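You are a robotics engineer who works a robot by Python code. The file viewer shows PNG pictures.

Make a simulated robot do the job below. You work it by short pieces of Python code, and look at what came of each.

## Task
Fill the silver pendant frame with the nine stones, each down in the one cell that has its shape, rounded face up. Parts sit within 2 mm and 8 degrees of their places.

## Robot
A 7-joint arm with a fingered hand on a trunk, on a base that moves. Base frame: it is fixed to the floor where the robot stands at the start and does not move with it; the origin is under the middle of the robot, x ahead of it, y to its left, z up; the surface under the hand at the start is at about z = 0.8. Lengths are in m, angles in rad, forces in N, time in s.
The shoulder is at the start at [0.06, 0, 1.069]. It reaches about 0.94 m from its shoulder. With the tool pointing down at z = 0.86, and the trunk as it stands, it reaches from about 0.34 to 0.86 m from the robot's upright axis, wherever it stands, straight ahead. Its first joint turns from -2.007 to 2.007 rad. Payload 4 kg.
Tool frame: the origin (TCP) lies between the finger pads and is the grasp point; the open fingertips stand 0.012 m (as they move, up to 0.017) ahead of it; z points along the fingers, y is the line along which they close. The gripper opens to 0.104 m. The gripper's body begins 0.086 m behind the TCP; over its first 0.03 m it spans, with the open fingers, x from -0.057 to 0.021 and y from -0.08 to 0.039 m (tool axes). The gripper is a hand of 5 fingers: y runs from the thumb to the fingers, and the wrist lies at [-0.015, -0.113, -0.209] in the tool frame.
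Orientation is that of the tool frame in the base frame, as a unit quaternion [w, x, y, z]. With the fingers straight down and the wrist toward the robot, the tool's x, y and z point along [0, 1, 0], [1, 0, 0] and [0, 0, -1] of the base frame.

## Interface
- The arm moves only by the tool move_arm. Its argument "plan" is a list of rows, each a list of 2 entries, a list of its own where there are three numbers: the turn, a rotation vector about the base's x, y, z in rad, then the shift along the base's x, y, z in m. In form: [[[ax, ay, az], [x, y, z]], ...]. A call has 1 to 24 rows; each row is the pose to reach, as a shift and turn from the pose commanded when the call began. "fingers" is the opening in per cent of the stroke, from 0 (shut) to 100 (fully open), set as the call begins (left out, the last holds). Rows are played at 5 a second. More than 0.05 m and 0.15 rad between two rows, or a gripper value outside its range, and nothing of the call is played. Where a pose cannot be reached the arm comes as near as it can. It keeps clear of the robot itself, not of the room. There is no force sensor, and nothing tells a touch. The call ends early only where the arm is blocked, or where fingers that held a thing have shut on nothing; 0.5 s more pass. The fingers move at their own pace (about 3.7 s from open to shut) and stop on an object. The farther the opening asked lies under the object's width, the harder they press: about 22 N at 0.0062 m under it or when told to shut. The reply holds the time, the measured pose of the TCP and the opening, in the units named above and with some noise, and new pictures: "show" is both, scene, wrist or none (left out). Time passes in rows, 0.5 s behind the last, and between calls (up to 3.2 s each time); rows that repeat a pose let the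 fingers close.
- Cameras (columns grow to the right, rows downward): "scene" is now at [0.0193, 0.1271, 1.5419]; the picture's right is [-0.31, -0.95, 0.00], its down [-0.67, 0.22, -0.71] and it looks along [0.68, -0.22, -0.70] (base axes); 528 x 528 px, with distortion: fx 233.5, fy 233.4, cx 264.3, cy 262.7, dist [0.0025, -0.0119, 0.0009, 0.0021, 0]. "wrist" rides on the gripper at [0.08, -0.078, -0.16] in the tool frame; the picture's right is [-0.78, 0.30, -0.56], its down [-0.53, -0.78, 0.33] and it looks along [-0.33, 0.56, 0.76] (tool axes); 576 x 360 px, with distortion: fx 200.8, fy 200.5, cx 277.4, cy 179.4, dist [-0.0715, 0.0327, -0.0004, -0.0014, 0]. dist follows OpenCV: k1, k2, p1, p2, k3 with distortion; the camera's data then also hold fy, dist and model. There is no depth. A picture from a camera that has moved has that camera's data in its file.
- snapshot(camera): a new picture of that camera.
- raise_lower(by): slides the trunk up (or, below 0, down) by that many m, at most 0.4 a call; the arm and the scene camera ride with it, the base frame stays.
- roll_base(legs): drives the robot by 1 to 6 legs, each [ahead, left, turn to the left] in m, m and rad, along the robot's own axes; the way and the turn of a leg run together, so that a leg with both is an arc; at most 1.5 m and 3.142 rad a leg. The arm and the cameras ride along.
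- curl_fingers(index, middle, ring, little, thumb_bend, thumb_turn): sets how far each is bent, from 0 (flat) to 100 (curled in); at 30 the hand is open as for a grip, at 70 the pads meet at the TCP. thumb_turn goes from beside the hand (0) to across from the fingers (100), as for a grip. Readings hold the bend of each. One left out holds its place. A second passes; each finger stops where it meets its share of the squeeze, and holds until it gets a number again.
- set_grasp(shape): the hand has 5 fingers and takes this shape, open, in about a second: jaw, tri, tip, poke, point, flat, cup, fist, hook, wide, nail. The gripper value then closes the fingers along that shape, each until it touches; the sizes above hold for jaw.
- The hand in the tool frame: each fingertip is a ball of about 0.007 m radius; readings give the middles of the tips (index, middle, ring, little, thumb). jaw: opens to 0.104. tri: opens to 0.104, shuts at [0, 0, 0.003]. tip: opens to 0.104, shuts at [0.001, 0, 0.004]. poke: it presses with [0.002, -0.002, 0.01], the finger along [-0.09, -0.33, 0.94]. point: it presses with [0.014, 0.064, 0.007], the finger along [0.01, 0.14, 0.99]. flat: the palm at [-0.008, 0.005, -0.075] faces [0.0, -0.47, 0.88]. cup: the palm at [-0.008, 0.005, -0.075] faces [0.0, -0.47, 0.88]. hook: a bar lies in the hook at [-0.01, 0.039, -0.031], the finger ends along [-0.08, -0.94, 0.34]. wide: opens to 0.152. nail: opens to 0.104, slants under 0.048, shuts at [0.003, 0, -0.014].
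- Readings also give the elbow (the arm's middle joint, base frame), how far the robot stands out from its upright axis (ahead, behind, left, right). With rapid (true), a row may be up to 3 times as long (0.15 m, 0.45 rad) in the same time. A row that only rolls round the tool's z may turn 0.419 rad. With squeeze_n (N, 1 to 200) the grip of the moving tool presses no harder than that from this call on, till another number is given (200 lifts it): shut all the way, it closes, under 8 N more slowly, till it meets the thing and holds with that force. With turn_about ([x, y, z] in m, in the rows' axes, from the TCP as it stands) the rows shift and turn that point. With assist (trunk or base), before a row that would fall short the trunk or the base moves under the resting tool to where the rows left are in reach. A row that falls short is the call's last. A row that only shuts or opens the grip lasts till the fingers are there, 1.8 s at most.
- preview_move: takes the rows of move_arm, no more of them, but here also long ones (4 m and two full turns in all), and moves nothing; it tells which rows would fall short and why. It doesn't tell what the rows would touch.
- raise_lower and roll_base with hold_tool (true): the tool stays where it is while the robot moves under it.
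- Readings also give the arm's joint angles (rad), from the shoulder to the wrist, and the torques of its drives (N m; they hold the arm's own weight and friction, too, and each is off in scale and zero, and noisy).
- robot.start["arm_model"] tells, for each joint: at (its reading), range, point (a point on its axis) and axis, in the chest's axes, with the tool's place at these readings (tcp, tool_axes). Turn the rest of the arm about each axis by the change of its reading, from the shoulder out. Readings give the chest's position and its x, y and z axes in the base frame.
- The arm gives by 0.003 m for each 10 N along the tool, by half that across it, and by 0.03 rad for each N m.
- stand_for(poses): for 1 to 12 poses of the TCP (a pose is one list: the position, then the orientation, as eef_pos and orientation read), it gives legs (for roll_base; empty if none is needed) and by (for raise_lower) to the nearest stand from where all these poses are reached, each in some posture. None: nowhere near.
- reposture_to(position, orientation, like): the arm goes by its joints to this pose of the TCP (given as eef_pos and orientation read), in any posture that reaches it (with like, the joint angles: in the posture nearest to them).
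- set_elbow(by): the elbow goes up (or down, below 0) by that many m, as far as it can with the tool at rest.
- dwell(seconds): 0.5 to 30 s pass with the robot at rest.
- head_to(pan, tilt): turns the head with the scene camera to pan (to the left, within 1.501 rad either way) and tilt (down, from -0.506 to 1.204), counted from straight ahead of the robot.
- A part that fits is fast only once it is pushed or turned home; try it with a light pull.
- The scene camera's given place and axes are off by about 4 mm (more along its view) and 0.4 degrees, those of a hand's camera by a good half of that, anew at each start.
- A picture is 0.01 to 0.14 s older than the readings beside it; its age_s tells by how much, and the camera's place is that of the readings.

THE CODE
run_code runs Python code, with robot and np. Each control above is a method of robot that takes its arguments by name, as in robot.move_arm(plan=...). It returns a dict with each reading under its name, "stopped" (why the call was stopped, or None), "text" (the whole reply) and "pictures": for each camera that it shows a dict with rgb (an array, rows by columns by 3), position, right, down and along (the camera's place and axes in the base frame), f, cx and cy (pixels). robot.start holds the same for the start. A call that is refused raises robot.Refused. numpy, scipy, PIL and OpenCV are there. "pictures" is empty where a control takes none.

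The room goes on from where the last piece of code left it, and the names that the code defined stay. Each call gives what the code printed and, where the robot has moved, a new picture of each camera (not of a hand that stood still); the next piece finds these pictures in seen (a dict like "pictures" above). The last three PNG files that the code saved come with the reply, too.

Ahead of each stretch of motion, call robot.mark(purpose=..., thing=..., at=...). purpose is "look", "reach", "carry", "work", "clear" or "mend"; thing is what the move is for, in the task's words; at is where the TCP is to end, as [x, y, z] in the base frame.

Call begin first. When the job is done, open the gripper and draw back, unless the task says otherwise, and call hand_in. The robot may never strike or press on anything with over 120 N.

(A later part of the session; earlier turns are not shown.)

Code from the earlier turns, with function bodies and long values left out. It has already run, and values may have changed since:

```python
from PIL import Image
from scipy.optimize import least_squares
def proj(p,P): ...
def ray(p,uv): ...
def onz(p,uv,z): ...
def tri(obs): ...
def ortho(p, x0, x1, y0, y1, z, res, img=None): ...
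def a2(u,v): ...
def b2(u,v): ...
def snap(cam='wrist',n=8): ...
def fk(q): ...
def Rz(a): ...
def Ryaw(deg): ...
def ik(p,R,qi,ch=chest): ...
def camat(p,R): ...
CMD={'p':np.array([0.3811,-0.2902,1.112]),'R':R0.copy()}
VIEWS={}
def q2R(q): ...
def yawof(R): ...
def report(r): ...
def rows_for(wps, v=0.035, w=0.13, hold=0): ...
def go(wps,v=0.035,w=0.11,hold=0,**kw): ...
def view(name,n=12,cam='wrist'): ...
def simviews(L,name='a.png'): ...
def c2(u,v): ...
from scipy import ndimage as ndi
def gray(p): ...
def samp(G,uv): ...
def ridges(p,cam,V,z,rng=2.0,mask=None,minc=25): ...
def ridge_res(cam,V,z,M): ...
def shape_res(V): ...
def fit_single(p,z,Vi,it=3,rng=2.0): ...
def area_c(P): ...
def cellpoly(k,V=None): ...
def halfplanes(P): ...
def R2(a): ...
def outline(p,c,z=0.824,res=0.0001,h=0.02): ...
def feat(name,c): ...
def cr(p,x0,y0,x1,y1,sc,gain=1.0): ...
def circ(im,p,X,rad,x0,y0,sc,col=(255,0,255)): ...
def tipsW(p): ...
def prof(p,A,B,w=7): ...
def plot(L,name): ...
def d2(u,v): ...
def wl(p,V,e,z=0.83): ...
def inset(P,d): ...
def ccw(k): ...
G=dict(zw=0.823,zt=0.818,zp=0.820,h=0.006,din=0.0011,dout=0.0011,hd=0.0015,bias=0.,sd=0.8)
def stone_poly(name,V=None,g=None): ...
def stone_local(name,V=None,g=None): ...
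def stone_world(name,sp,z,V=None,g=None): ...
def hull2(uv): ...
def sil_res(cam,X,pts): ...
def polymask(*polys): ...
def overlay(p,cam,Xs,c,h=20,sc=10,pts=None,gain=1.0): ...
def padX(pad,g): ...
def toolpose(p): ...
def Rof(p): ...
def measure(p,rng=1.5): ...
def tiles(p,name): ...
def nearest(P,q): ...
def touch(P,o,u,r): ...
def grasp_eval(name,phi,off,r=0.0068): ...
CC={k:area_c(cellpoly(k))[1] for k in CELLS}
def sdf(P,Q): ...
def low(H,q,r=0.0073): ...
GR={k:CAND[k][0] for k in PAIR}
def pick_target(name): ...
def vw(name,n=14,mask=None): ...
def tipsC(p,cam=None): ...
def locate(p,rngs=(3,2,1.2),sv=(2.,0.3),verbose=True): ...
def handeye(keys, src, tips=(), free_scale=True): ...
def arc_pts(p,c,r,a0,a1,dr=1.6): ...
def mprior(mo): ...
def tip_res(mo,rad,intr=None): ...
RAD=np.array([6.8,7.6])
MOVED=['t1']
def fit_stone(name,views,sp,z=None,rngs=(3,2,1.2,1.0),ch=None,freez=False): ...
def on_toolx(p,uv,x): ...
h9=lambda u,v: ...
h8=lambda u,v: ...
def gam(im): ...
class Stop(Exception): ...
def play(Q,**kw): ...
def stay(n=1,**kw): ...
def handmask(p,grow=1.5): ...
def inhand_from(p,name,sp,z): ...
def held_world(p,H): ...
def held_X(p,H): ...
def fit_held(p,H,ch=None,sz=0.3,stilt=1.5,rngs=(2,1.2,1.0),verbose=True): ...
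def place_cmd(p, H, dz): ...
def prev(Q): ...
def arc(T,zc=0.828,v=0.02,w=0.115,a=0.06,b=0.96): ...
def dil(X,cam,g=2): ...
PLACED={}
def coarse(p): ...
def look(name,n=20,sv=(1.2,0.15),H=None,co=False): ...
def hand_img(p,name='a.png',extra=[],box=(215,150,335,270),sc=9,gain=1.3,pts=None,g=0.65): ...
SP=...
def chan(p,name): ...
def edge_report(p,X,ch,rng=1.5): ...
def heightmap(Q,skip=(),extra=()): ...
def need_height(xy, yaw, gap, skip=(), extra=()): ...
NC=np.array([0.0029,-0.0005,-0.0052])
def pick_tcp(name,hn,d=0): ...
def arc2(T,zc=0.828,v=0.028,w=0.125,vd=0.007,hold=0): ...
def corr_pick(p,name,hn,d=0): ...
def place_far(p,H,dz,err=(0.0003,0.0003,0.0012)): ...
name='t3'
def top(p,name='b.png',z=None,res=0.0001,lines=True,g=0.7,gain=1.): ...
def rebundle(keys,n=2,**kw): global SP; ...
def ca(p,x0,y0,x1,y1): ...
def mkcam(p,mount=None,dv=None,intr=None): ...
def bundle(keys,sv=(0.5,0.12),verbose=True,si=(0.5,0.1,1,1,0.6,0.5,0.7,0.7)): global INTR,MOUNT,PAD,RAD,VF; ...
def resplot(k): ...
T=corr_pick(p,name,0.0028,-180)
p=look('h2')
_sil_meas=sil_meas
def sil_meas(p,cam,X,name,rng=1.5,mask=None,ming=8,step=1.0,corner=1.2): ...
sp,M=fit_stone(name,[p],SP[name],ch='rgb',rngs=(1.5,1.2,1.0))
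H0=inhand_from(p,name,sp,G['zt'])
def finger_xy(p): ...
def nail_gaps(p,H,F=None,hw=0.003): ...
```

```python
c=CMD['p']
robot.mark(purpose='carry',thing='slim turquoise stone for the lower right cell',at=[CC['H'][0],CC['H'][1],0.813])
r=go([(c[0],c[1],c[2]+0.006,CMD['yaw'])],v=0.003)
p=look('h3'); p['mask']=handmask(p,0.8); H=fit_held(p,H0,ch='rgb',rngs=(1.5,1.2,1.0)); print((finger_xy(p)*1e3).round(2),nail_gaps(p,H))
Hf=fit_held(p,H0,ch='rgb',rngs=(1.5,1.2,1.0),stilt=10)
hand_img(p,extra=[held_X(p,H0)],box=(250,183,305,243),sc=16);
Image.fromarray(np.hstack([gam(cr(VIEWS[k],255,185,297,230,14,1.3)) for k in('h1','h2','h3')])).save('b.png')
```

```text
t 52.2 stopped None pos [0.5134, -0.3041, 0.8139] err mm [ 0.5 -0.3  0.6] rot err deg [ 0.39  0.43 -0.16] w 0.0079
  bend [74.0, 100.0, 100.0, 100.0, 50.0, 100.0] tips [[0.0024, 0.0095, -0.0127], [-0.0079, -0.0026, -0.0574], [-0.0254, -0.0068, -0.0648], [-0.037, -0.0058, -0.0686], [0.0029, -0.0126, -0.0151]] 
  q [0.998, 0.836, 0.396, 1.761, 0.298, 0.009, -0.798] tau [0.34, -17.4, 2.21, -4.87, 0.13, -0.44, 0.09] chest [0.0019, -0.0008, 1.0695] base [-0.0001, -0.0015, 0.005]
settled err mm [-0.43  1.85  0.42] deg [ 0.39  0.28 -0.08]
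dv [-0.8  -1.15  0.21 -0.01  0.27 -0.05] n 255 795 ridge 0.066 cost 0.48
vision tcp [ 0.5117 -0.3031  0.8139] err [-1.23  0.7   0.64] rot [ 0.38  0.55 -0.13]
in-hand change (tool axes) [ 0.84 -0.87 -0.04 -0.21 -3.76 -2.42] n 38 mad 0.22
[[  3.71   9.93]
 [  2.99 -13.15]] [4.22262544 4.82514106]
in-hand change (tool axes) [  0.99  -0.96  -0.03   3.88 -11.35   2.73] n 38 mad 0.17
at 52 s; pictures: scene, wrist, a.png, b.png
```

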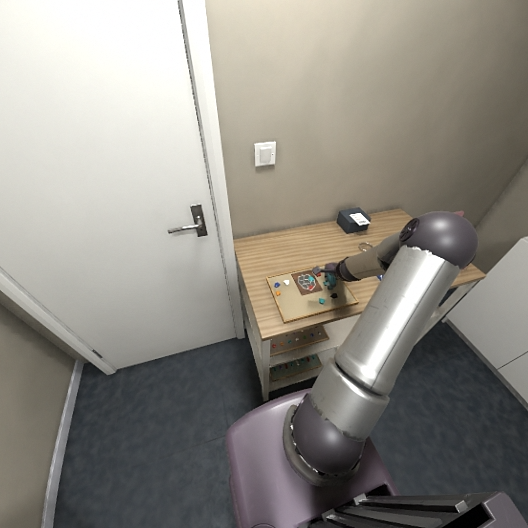

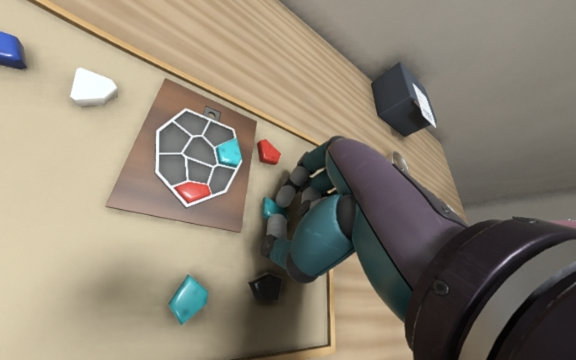

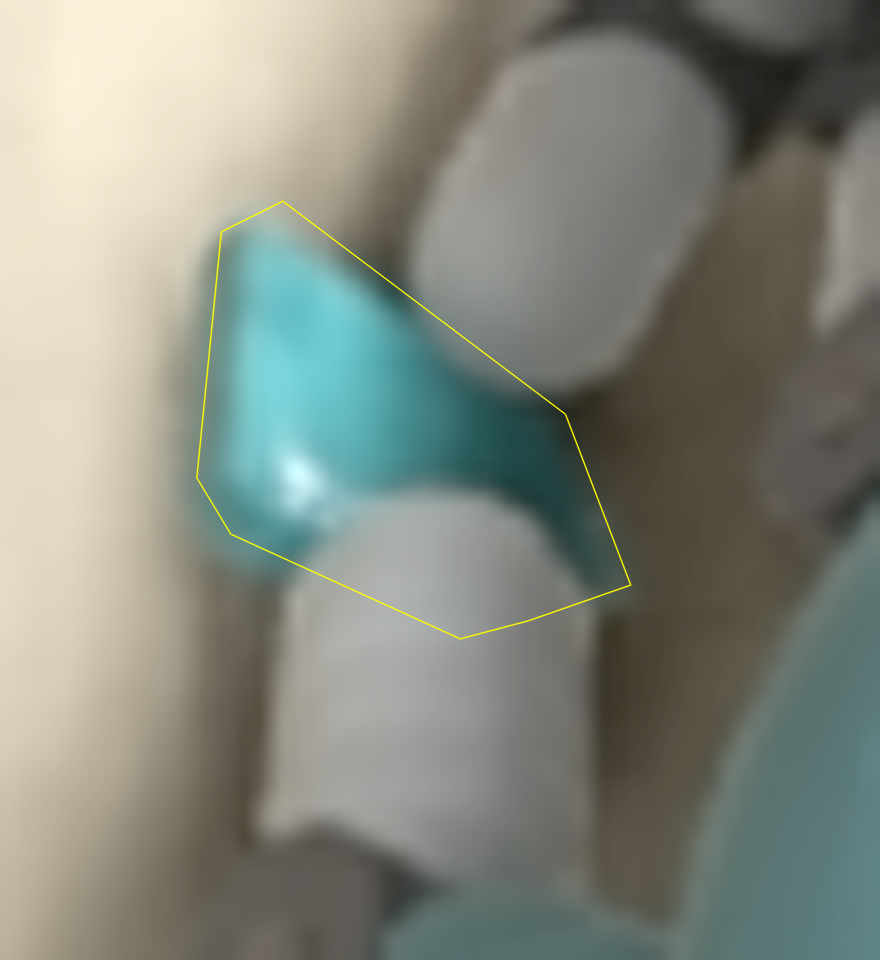

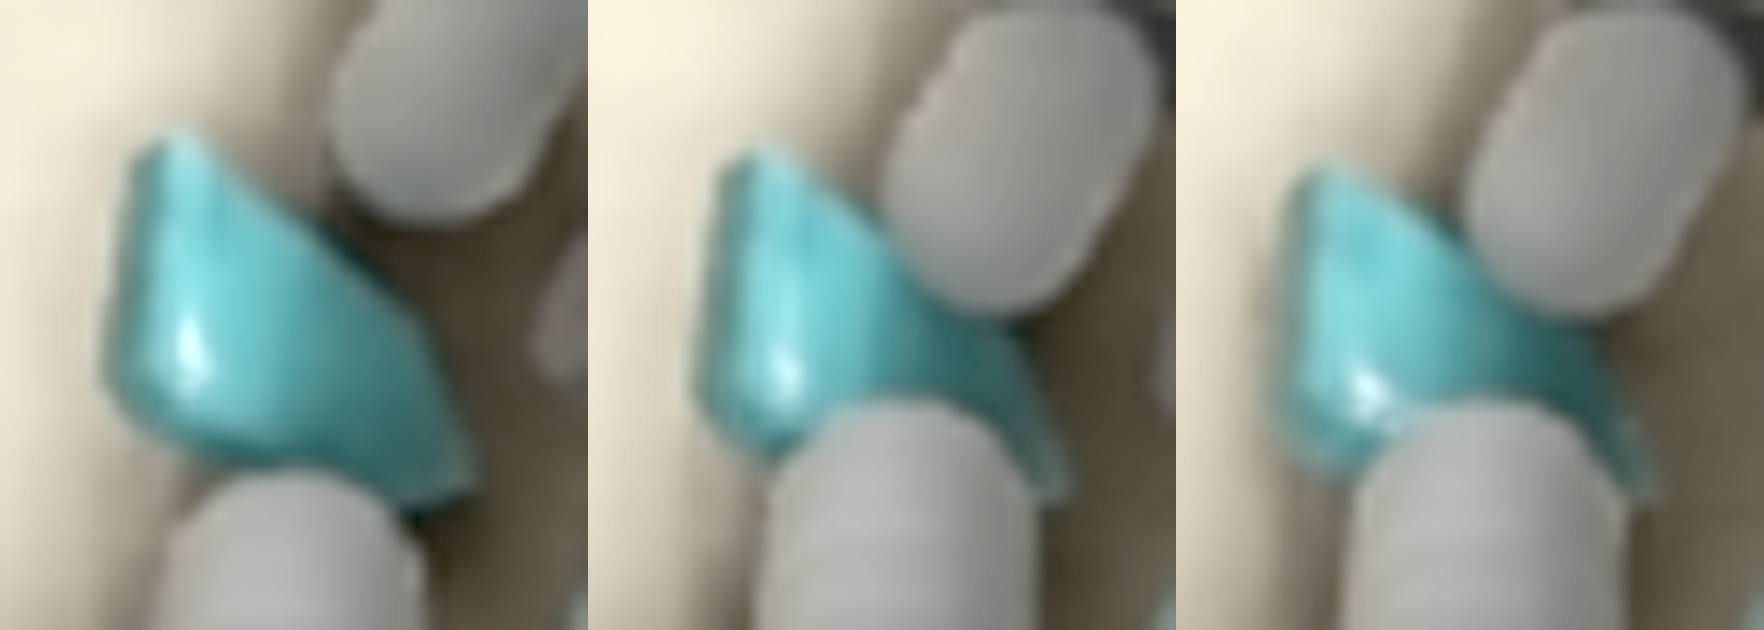

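```python
c=VIEWS['h2']['cmd'][0]
robot.mark(purpose='mend',thing='slim turquoise stone for the lower right cell',at=[c[0],c[1],c[2]-0.002])
r=go([(c[0],c[1],c[2]+0.0003,CMD['yaw'])],v=0.003)
Q=rows_for([(c[0],c[1]+0.0005,c[2]-0.0019,CMD['yaw'])]); Q=np.vstack([np.r_[CMD['p'],np.radians(CMD['yaw'])]]*2+[Q])
r=play(Q,fingers=16)
def look2(nm,**kw):
    p=look(nm,**kw); p['mask']=handmask(p,0.8); return p
p=look2('h4')
sp,M=fit_stone(name,[p],sp,ch='rgb',rngs=(2,1.5,1.2,1.0)); SP[name]=sp; T=corr_pick(p,name,0.0017,-180)
hand_img(p,extra=[stone_world(name,sp,G['zt'])],pts=M[0],box=(250,183,305,243),sc=16,gain=1.3);
```

```text
t 53.1 stopped None pos [0.5131, -0.3033, 0.8102] err mm [0.2 0.5 2.6] rot err deg [ 0.35  0.11 -0.16] w 0.0082
  bend [74.0, 100.0, 100.0, 100.0, 50.0, 100.0] tips [[0.0043, 0.0107, -0.0137], [-0.0079, -0.0026, -0.0574], [-0.0249, -0.0048, -0.0641], [-0.037, -0.0058, -0.0686], [0.0036, -0.015, -0.0149]] 
  q [1.002, 0.85, 0.401, 1.759, 0.295, -0.002, -0.799] tau [-0.34, -14.8, 2.51, -3.62, 0.03, -0.18, 0.04] chest [0.0014, -0.0007, 1.0697] base [-0.0001, -0.0015, 0.005]
t 54.5 stopped None pos [0.5141, -0.3032, 0.8063] err mm [1.2 0.1 0.9] rot err deg [ 0.37  0.27 -0.06] w 0.0168
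  bend [72.0, 94.0, 96.0, 97.0, 50.0, 100.0] tips [[0.0029, 0.0165, -0.0144], [-0.009, -0.0044, -0.0476], [-0.0255, -0.0069, -0.0557], [-0.0374, -0.0078, -0.0624], [0.0033, -0.0163, -0.0156]] 
  q [1.002, 0.857, 0.401, 1.758, 0.291, -0.007, -0.801] tau [0.92, -16.62, 2.28, -4.83, 0.01, -0.63, -0.02] chest [0.0019, -0.0008, 1.0696] base [-0.0001, -0.0015, 0.005]
settled err mm [-0.58  0.21 -0.29] deg [ 0.31  0.23 -0.09]
dv [-0.63 -0.13  1.12  0.12  0.32 -0.06] n 249 784 ridge 0.083 cost 0.48
vision tcp [ 0.5117 -0.3033  0.8062] err [-1.21  0.08  0.84] rot [ 0.43  0.55 -0.15]
t3 fit [ 512.98 -299.43   84.09    0.  ] n [56] mad 0.14 mean 0.1
correction [0.23 0.08 0.88 1.9 ]
at 55 s; pictures: scene, wrist, a.png
```

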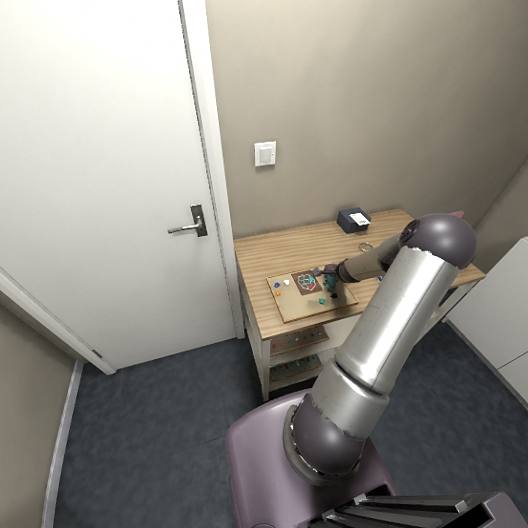

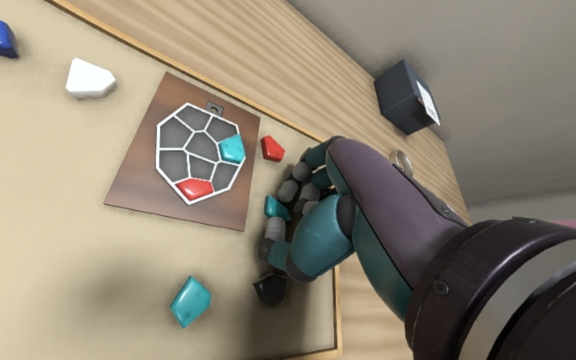

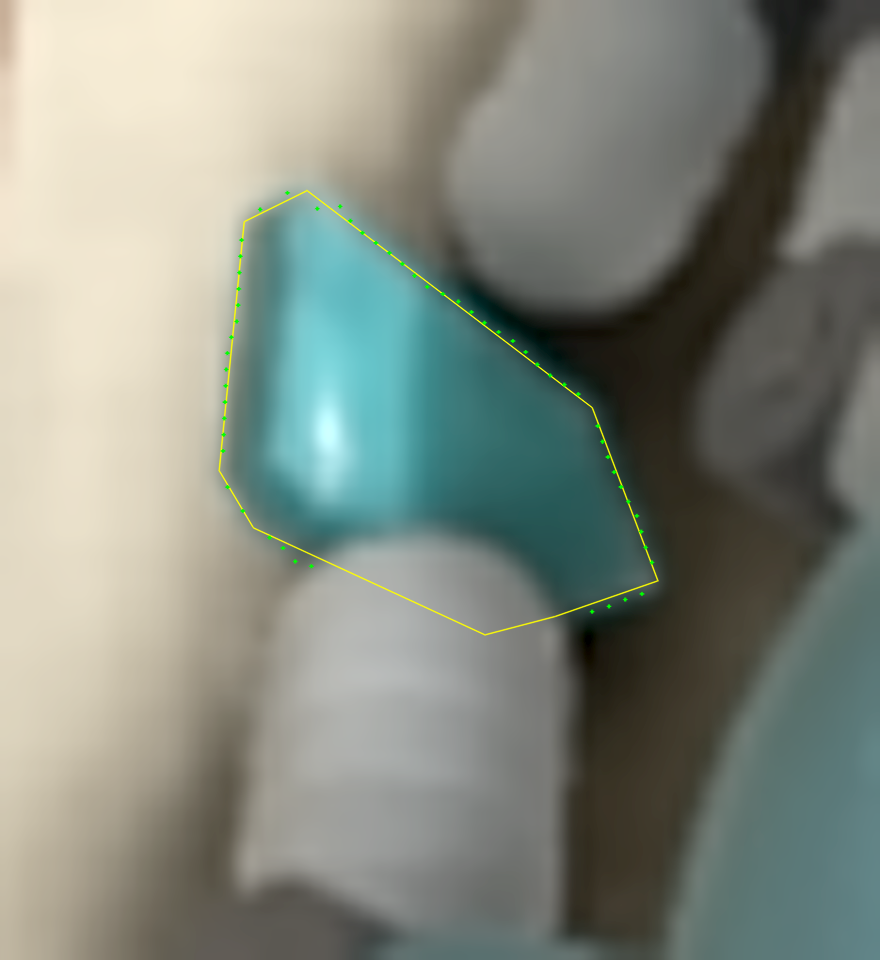

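```python
T[3]-=1.0
r=go([T],hold=3,fingers=0,squeeze_n=5)
def after_grip(nm,name,ch='rgb',gain=1.3):
    p=look2(nm)
    sp,M=fit_stone(name,[p],SP[name],ch=ch,rngs=(1.5,1.2,1.0))
    H0=inhand_from(p,name,sp,G['zt']); print('in hand',H0['t'].round(4),'nail height',round((H0['t'][2]-NC[2])*1e3,1),'fingers',(finger_xy(p)*1e3).round(2).tolist(),'gaps',nail_gaps(p,H0).round(2),nail_gaps(p,H0,hw=0.0005).round(2),'yaw vs plan',round((yawof(mkcam(p)['Rt'])-sp[2]-GR[name]['phi']+90)%180-90,1))
    hand_img(p,extra=[stone_world(name,sp,G['zt'])],pts=M[0],box=(250,183,305,243),sc=16,gain=gain); return p,H0
p,H0=after_grip('h5',name)
```

```text
t 55.9 stopped None pos [0.5135, -0.3034, 0.8069] err mm [ 0.4 -0.1  0.7] rot err deg [ 0.18  0.14 -0.24] w 0.0093
  bend [74.0, 98.0, 100.0, 100.0, 50.0, 100.0] tips [[0.0033, 0.0108, -0.0141], [-0.0086, -0.0036, -0.0552], [-0.0253, -0.0072, -0.062], [-0.0362, -0.0068, -0.069], [0.0027, -0.0128, -0.0152]] 
  q [1.018, 0.86, 0.419, 1.758, 0.281, -0.003, -0.812] tau [0.21, -17.0, 2.09, -4.7, 0.07, -0.5, 0.06] chest [0.0018, -0.0008, 1.0696] base [-0.0001, -0.0015, 0.005]
settled err mm [ 0.4   0.85 -0.9 ] deg [ 0.42  0.03 -0.2 ]
dv [-1.71 -0.63  1.63 -0.13  0.21 -0.04] n 237 787 ridge 0.071 cost 0.46
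vision tcp [ 0.5118 -0.303   0.807 ] err [-1.32  0.22  0.73] rot [ 0.29  0.24 -0.24]
t3 fit [ 514.27 -298.91   83.16    0.  ] n [40] mad 0.16 mean 0.13
in hand [ 0.0047  0.0011 -0.0039] nail height 1.6 fingers [[3.58, 11.04], [2.82, -12.28]] gaps [3.42 5.83] [3.74 5.98] yaw vs plan -0.2
at 56 s; pictures: scene, wrist, a.png
```

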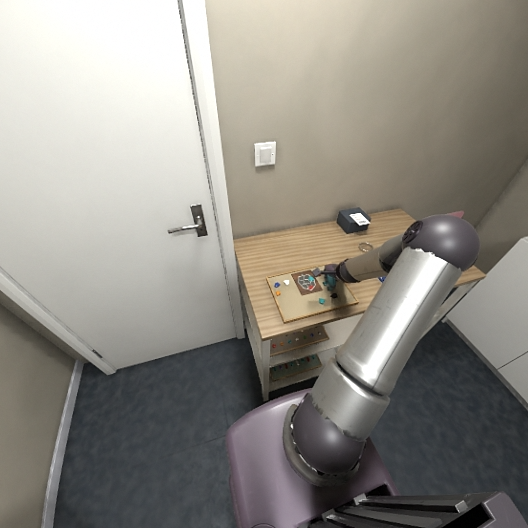

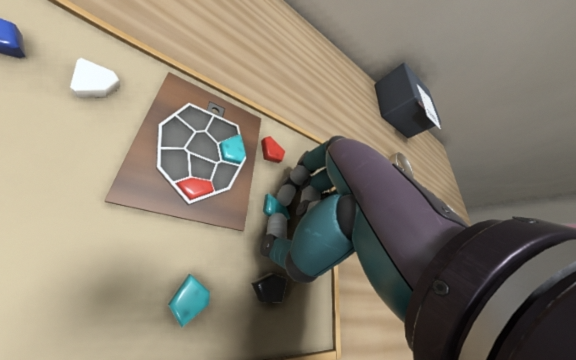

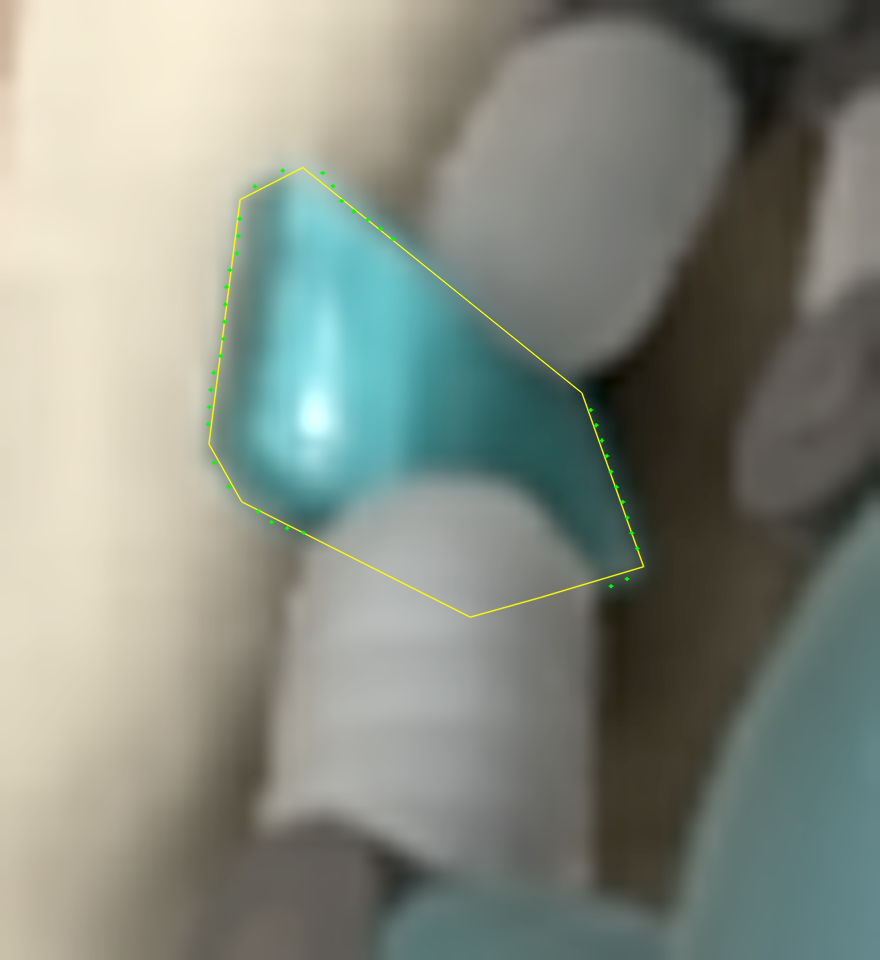

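```python
c=CMD['p']
robot.mark(purpose='carry',thing='slim turquoise stone for the lower right cell',at=[CC['H'][0],CC['H'][1],0.811])
r=go([(c[0],c[1],c[2]+0.007,CMD['yaw'])],v=0.003)
p=look2('h6'); H=fit_held(p,H0,ch='rgb',rngs=(1.5,1.2,1.0)); print((finger_xy(p)*1e3).round(2),nail_gaps(p,H))
Hf=fit_held(p,H0,ch='rgb',rngs=(1.5,1.2,1.0),stilt=10)
hand_img(p,extra=[held_X(p,H0)],box=(250,183,305,243),sc=16,pts=Hf['M']);
Image.fromarray(np.hstack([gam(cr(VIEWS[k],255,185,297,230,14,1.3)) for k in('h4','h5','h6')])).save('b.png')
```

```text
t 57.1 stopped None pos [0.5149, -0.3035, 0.8144] err mm [ 1.8 -0.2  1.2] rot err deg [ 0.28  0.21 -0.33] w 0.009
  bend [74.0, 99.0, 100.0, 100.0, 50.0, 100.0] tips [[0.0033, 0.0108, -0.0141], [-0.0087, -0.0026, -0.057], [-0.0258, -0.0055, -0.0637], [-0.0374, -0.0056, -0.0684], [0.0027, -0.0128, -0.0152]] 
  q [1.014, 0.84, 0.414, 1.761, 0.284, 0.01, -0.805] tau [0.66, -17.01, 2.4, -4.67, 0.06, -0.46, 0.01] chest [0.0019, -0.0008, 1.0696] base [-0.0001, -0.0015, 0.005]
settled err mm [-0.35  1.45  1.29] deg [ 0.28 -0.01 -0.19]
dv [-0.79 -0.75 -0.21  0.01  0.31 -0.03] n 249 799 ridge 0.063 cost 0.45
vision tcp [ 0.512  -0.3026  0.8143] err [-1.14  0.7   1.08] rot [ 0.29  0.29 -0.22]
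in-hand change (tool axes) [ 0.56 -0.34 -0.19 -0.29 -6.71  4.2 ] n 40 mad 0.17
[[  3.52  10.8 ]
 [  3.02 -12.52]] [3.41245054 5.74011274]
in-hand change (tool axes) [  0.73  -0.19  -0.12   0.04 -10.81   6.22] n 41 mad 0.18
at 57 s; pictures: scene, wrist, a.png, b.png
```

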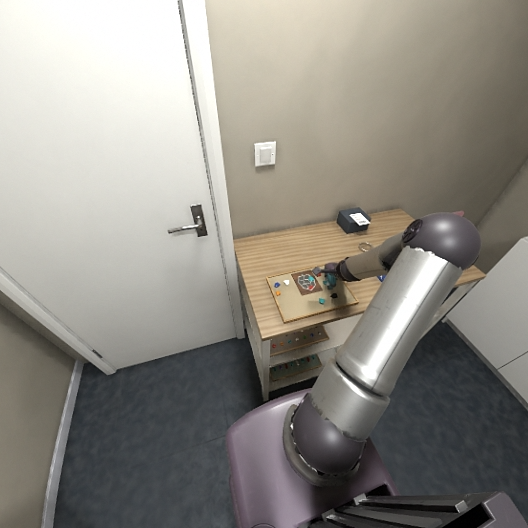

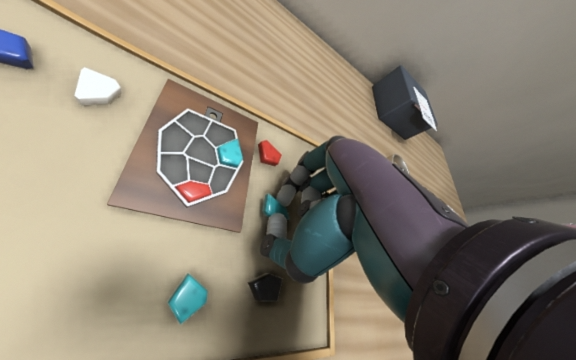

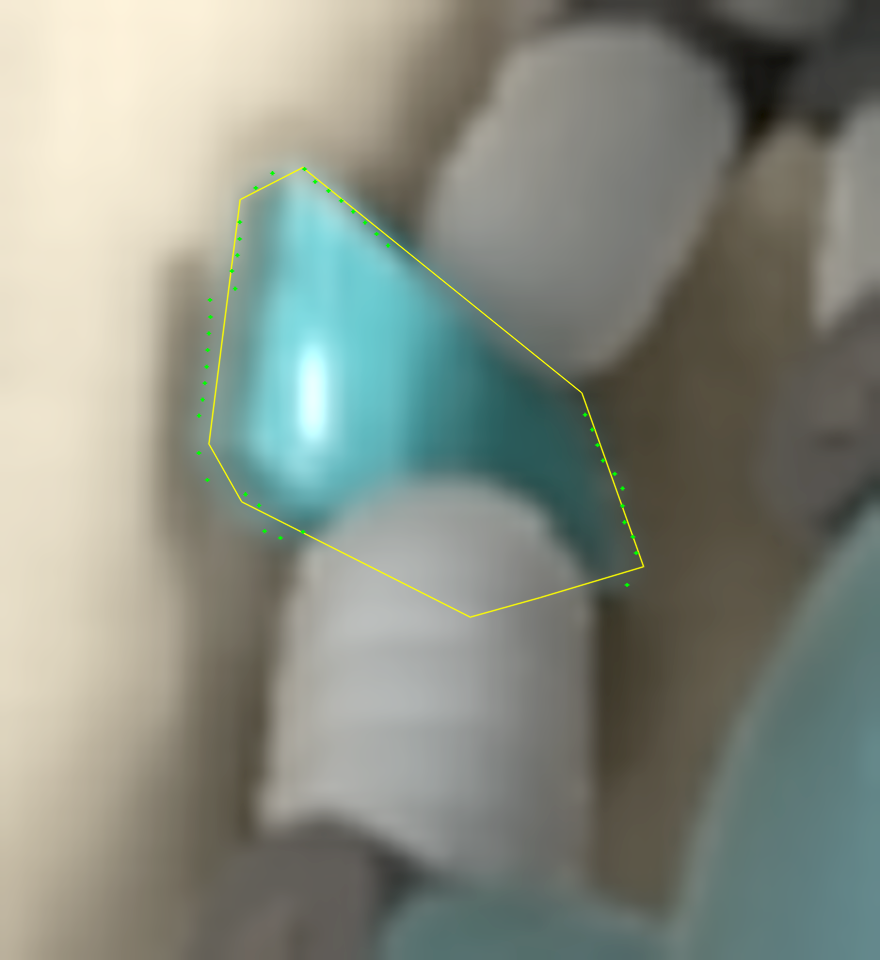

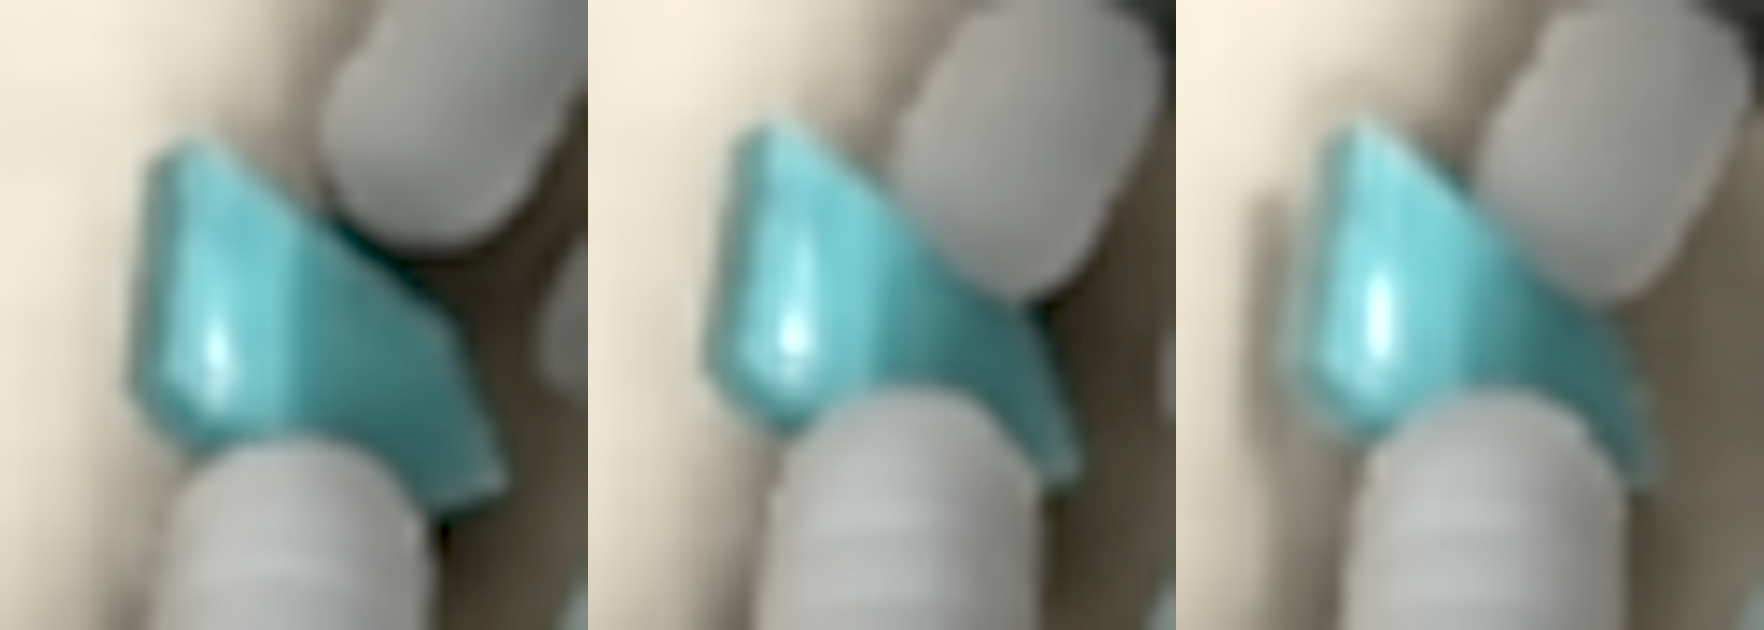

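```python
H=dict(H0); H['t']=H0['t']+[0.0001,-0.0005,0.00015]
T=place_far(p,H,0.0025,err=(-0.0005,0.0005,0.0012)); print(T,need_height(CC['H'],T[3],0.019,[name]))
r=play(arc2(T,zc=0.823,v=0.025,vd=0.004))
p=look2('h7',H=H,co=True); T=place_cmd(p,H,0.0005); print((finger_xy(p)*1e3).round(2))
for k in('h6','h7'): edge_report(VIEWS[k],held_X(VIEWS[k],H),'xt')
edge_report(p,held_X(p,H),'rgb')
hand_img(p,extra=[held_X(p,H)]+[stone_world(k,*v) for k,v in PLACED.items()],box=(225,165,315,260),sc=11);
```

```text
stone off cell mm [-16.8  -50.43   1.44] turn 83.18 tilt [0.1 0. ]
[  0.52671345  -0.24677006   0.8141923  -99.93394048] [1.3, 5.8]
t 61.0 stopped None pos [0.5281, -0.246, 0.8142] err mm [1.4 0.8 0. ] rot err deg [-0.1   0.12 -0.05] w 0.0089
  bend [74.0, 99.0, 100.0, 100.0, 50.0, 100.0] tips [[0.0033, 0.0108, -0.0141], [-0.0087, -0.0026, -0.057], [-0.0258, -0.0055, -0.0637], [-0.0374, -0.0056, -0.0684], [0.0027, -0.0128, -0.0152]] 
  q [-0.489, 1.435, -1.304, 1.585, 0.902, 0.85, 0.948] tau [1.0, -16.91, -7.93, -0.76, -0.38, -0.51, 0.03] chest [0.0016, 0.0001, 1.0688] base [-0.0001, -0.0015, 0.005]
settled err mm [ 0.83  0.27 -0.24] deg [-0.1   0.03 -0.07]
[0. 1. 0. 0. 0. 0.]
dv [-0.21  0.98 -0.38 -0.39  0.17 -0.11] n 158 344 ridge 0.08 cost 0.55
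vision tcp [ 0.5273 -0.2455  0.8136] err [ 0.61  1.24 -0.62] rot [-0.49  0.19 -0.18]
stone off cell mm [1.14 0.8  0.66] turn 0.04 tilt [0.5 0.8]
[[  3.51  10.87]
 [  3.18 -12.58]]
xt n51: k=21 off=-0.16 ang=-2.4 sd=0.14 | n20: k=10 off=-0.10 ang=-0.8 sd=0.06
xt n51: k=21 off=-0.48 ang=-3.4 sd=0.19 | n20: k=10 off=-0.46 ang=-2.1 sd=0.05
rgb n-73: k=5 off=0.29 ang=9.5 sd=0.20 | n-117: k=6 off=0.11 ang=-3.7 sd=0.96 | n173: k=14 off=-0.21 ang=-1.7 sd=0.37 | n51: k=21 off=-0.25 ang=-2.5 sd=0.23 | n20: k=10 off=-0.52 ang=-6.6 sd=0.15
at 61 s; pictures: scene, wrist, a.png
```

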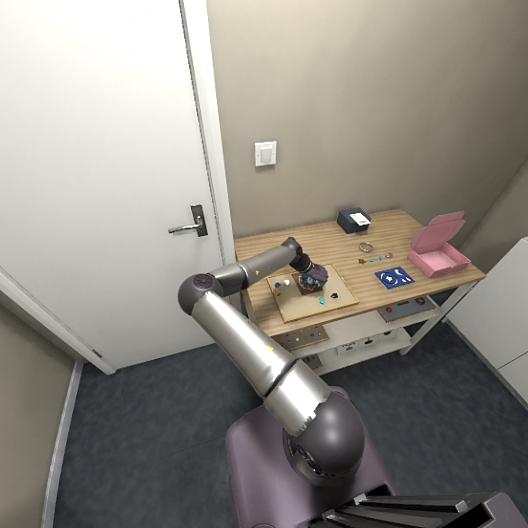

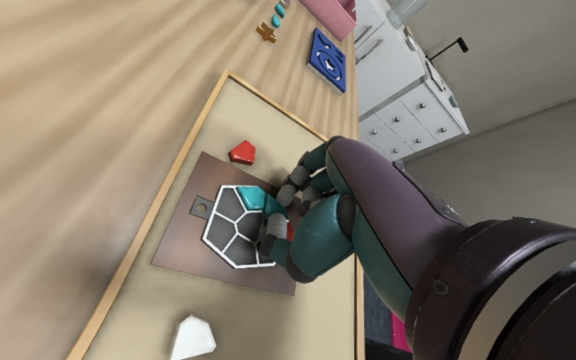

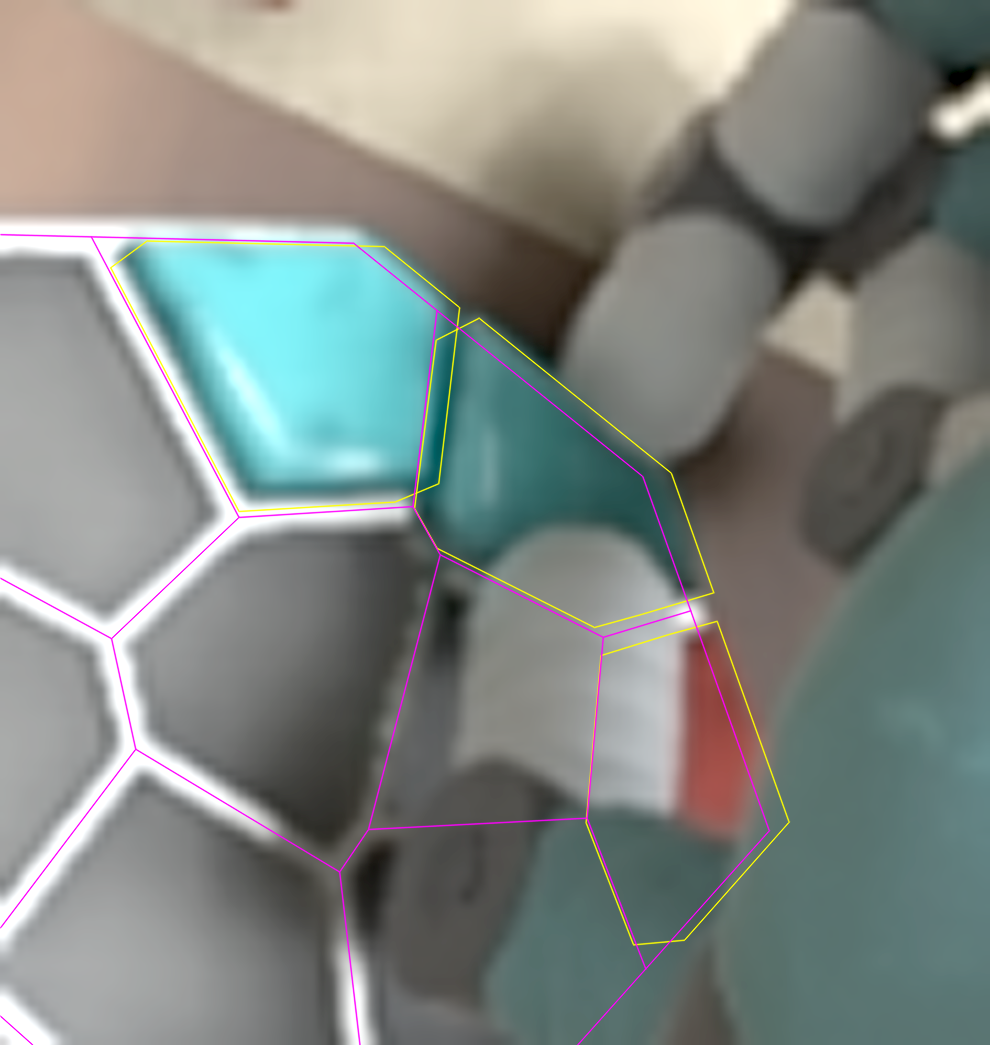

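```python
H['R']=Rz(np.radians(1.2))@H0['R']; H['t']=H0['t']+[0.0002,-0.0006,0.0003]
T=place_cmd(p,H,0.0005)
r=go([T],hold=1)
p=look2('h8',H=H,co=True); T=place_cmd(p,H,0.0005); print((finger_xy(p)*1e3).round(2))
edge_report(p,held_X(p,H),'xt')
hand_img(p,extra=[held_X(p,H)],box=(250,183,305,243),sc=16);
```

```text
stone off cell mm [1.26 0.88 0.51] turn -1.16 tilt [0.5 0.8]
t 61.6 stopped None pos [0.5262, -0.2497, 0.8138] err mm [ 0.8 -2.  -0.4] rot err deg [-0.11  0.12 -0.29] w 0.0089
  bend [74.0, 99.0, 100.0, 100.0, 50.0, 100.0] tips [[0.0033, 0.0108, -0.0141], [-0.0087, -0.0026, -0.057], [-0.0258, -0.0055, -0.0637], [-0.0374, -0.0056, -0.0684], [0.0027, -0.0128, -0.0152]] 
  q [-0.485, 1.426, -1.299, 1.595, 0.906, 0.831, 0.923] tau [0.2, -17.15, -7.83, -0.81, -0.35, -0.52, 0.02] chest [0.0016, -0.0, 1.0688] base [-0.0001, -0.0015, 0.005]
settled err mm [-0.13 -0.22  0.45] deg [-0.11  0.13 -0.28]
[1. 0. 0. 0. 0. 0.]
dv [ 0.35 -0.1  -0.87 -0.45  0.3  -0.05] n 157 343 ridge 0.07 cost 0.41
vision tcp [ 0.5256 -0.2481  0.8138] err [ 0.22 -0.32 -0.42] rot [-0.57  0.43 -0.33]
stone off cell mm [-0.38 -1.57  0.68] turn -0.15 tilt [0.7 0.8]
[[  3.51  10.9 ]
 [  3.19 -12.58]]
xt n50: k=21 off=-0.34 ang=-2.1 sd=0.21 | n19: k=10 off=-0.16 ang=-1.2 sd=0.04
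at 62 s; pictures: scene, wrist, a.png
```

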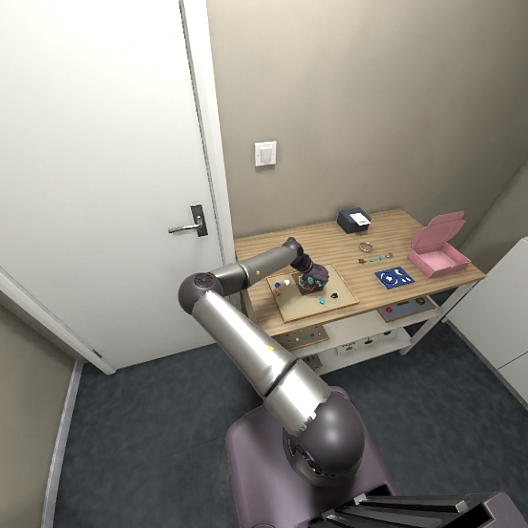

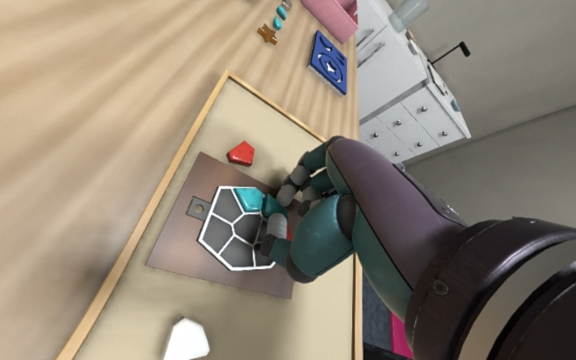

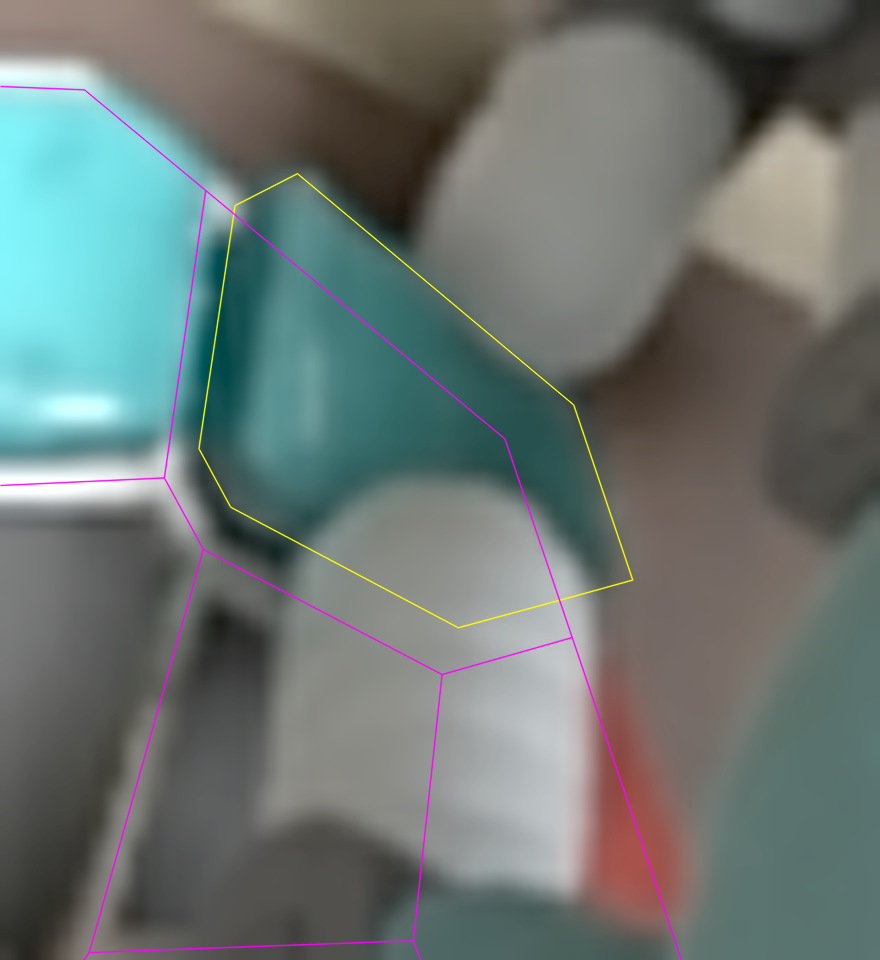

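```python
T=place_cmd(p,H,0.0004); T[3]=CMD['yaw']
r=go([T])
p=look2('h9',H=H,co=True); T=place_cmd(p,H,0.0005); print((finger_xy(p)*1e3).round(2))
edge_report(p,held_X(p,H),'xt')
hand_img(p,extra=[held_X(p,H)],box=(250,183,305,243),sc=16);
```

```text
stone off cell mm [-0.38 -1.57  0.68] turn -0.15 tilt [0.7 0.8]
t 62.4 stopped None pos [0.5264, -0.2457, 0.8136] err mm [ 0.6  0.5 -0.3] rot err deg [-0.11  0.12 -0.17] w 0.0088
  bend [74.0, 99.0, 100.0, 100.0, 50.0, 100.0] tips [[0.0033, 0.0108, -0.0141], [-0.0087, -0.0026, -0.057], [-0.0258, -0.0055, -0.0637], [-0.0374, -0.0056, -0.0684], [0.0022, -0.0131, -0.0144]] 
  q [-0.489, 1.428, -1.297, 1.597, 0.906, 0.831, 0.925] tau [0.12, -16.78, -8.1, -1.2, -0.41, -0.39, 0.02] chest [0.0016, -0.0, 1.0688] base [-0.0001, -0.0015, 0.005]
settled err mm [-0.56 -0.96 -0.32] deg [-0.22  0.09 -0.35]
[0.5 1.  0.  0.  0.  0. ]
dv [ 0.43  0.94 -0.26 -0.31  0.31  0.01] n 171 365 ridge 0.083 cost 0.51
vision tcp [ 0.5257 -0.2462  0.8133] err [-0.12 -0.02 -0.58] rot [-0.53  0.39 -0.34]
stone off cell mm [-0.35  0.28  0.24] turn -0.16 tilt [0.7 0.8]
[[  3.54  10.79]
 [  2.68 -12.57]]
xt n50: k=21 off=-0.42 ang=-2.1 sd=0.17 | n19: k=10 off=-0.13 ang=-0.8 sd=0.04
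at 62 s; pictures: scene, wrist, a.png
```

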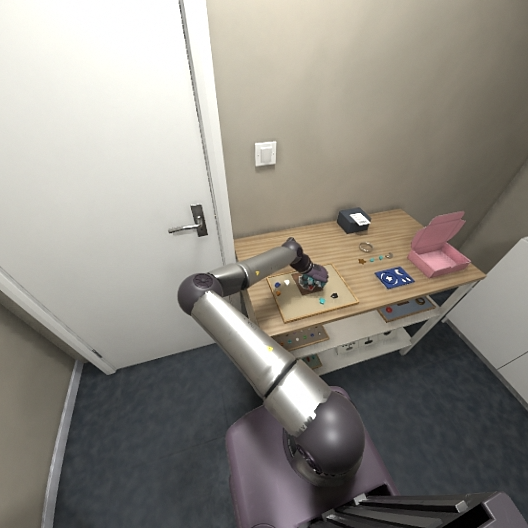

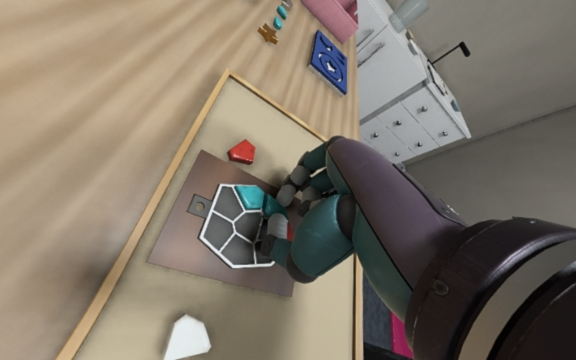

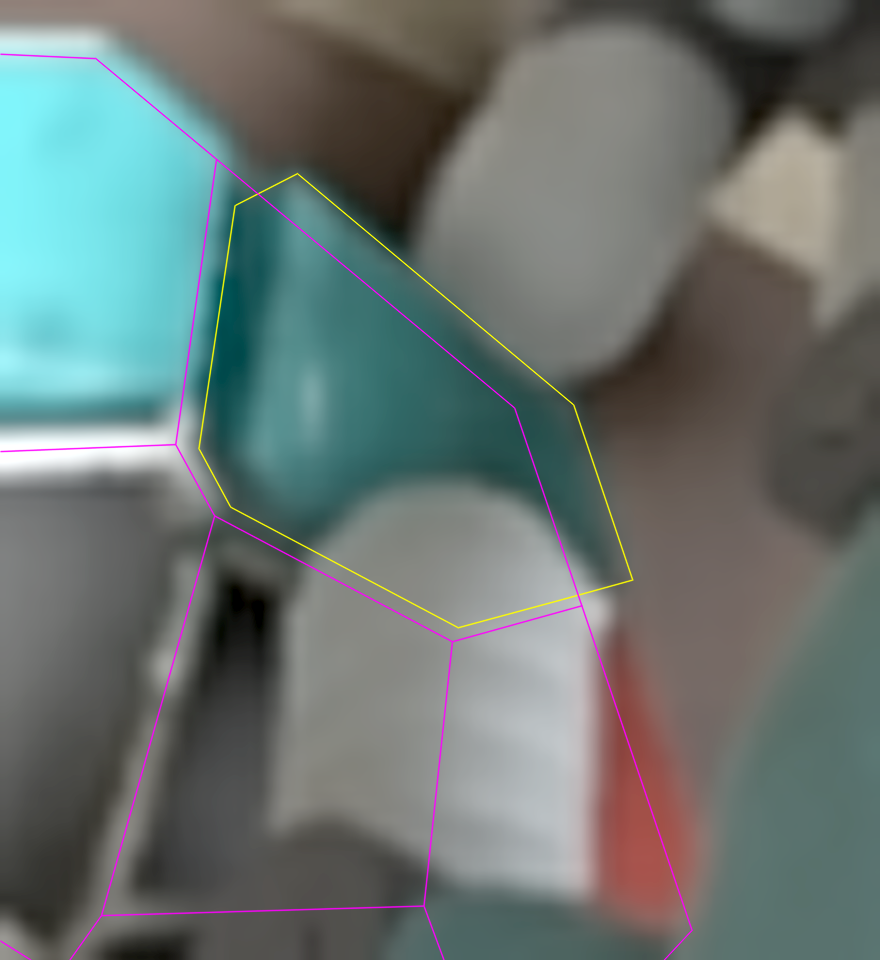

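```python
T=place_cmd(p,H,0.0); T[3]=CMD['yaw']; T[1]-=0.0001
r=go([T,T-[0,0,0.0018,0]],v=0.001)
p=look2('h10',H=H,co=True); T=place_cmd(p,H,0.0005); print((finger_xy(p)*1e3).round(2))
edge_report(p,held_X(p,H),'xt')
hand_img(p,extra=[held_X(p,H)],box=(250,183,305,243),sc=16);
Image.fromarray(np.hstack([gam(cr(VIEWS[k],255,185,297,230,14,1.6)) for k in('h8','h9','h10')])).save('b.png')
```

```text
stone off cell mm [-0.35  0.28  0.24] turn -0.16 tilt [0.7 0.8]
t 63.3 stopped None pos [0.5256, -0.247, 0.8128] err mm [-0.6 -0.4  0.9] rot err deg [-0.11  0.12 -0.17] w 0.0087
  bend [74.0, 99.0, 100.0, 100.0, 50.0, 100.0] tips [[0.0033, 0.0108, -0.0141], [-0.0087, -0.0026, -0.057], [-0.0258, -0.0055, -0.0637], [-0.0374, -0.0056, -0.0684], [0.0022, -0.0131, -0.0144]] 
  q [-0.487, 1.428, -1.297, 1.595, 0.906, 0.829, 0.927] tau [0.28, -16.09, -7.31, -1.03, -0.24, -0.47, 0.01] chest [0.0015, 0.0001, 1.0688] base [-0.0001, -0.0015, 0.005]
settled err mm [-0.4  -1.04  1.05] deg [-0.27  0.13 -0.33]
[0.5 1.  0.  0.  0.  0. ]
dv [ 0.39  0.81 -0.06 -0.32  0.3   0.01] n 164 355 ridge 0.079 cost 0.44
vision tcp [ 0.5261 -0.2468  0.8129] err [-0.01 -0.23  1.  ] rot [-0.59  0.43 -0.32]
stone off cell mm [ 0.12 -0.31 -0.22] turn -0.13 tilt [0.7 0.9]
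[[  3.54  10.7 ]
 [  2.2  -12.67]]
xt n50: k=21 off=-0.31 ang=-3.6 sd=0.17 | n19: k=10 off=-0.27 ang=-0.6 sd=0.02
at 63 s; pictures: scene, wrist, a.png, b.png
```

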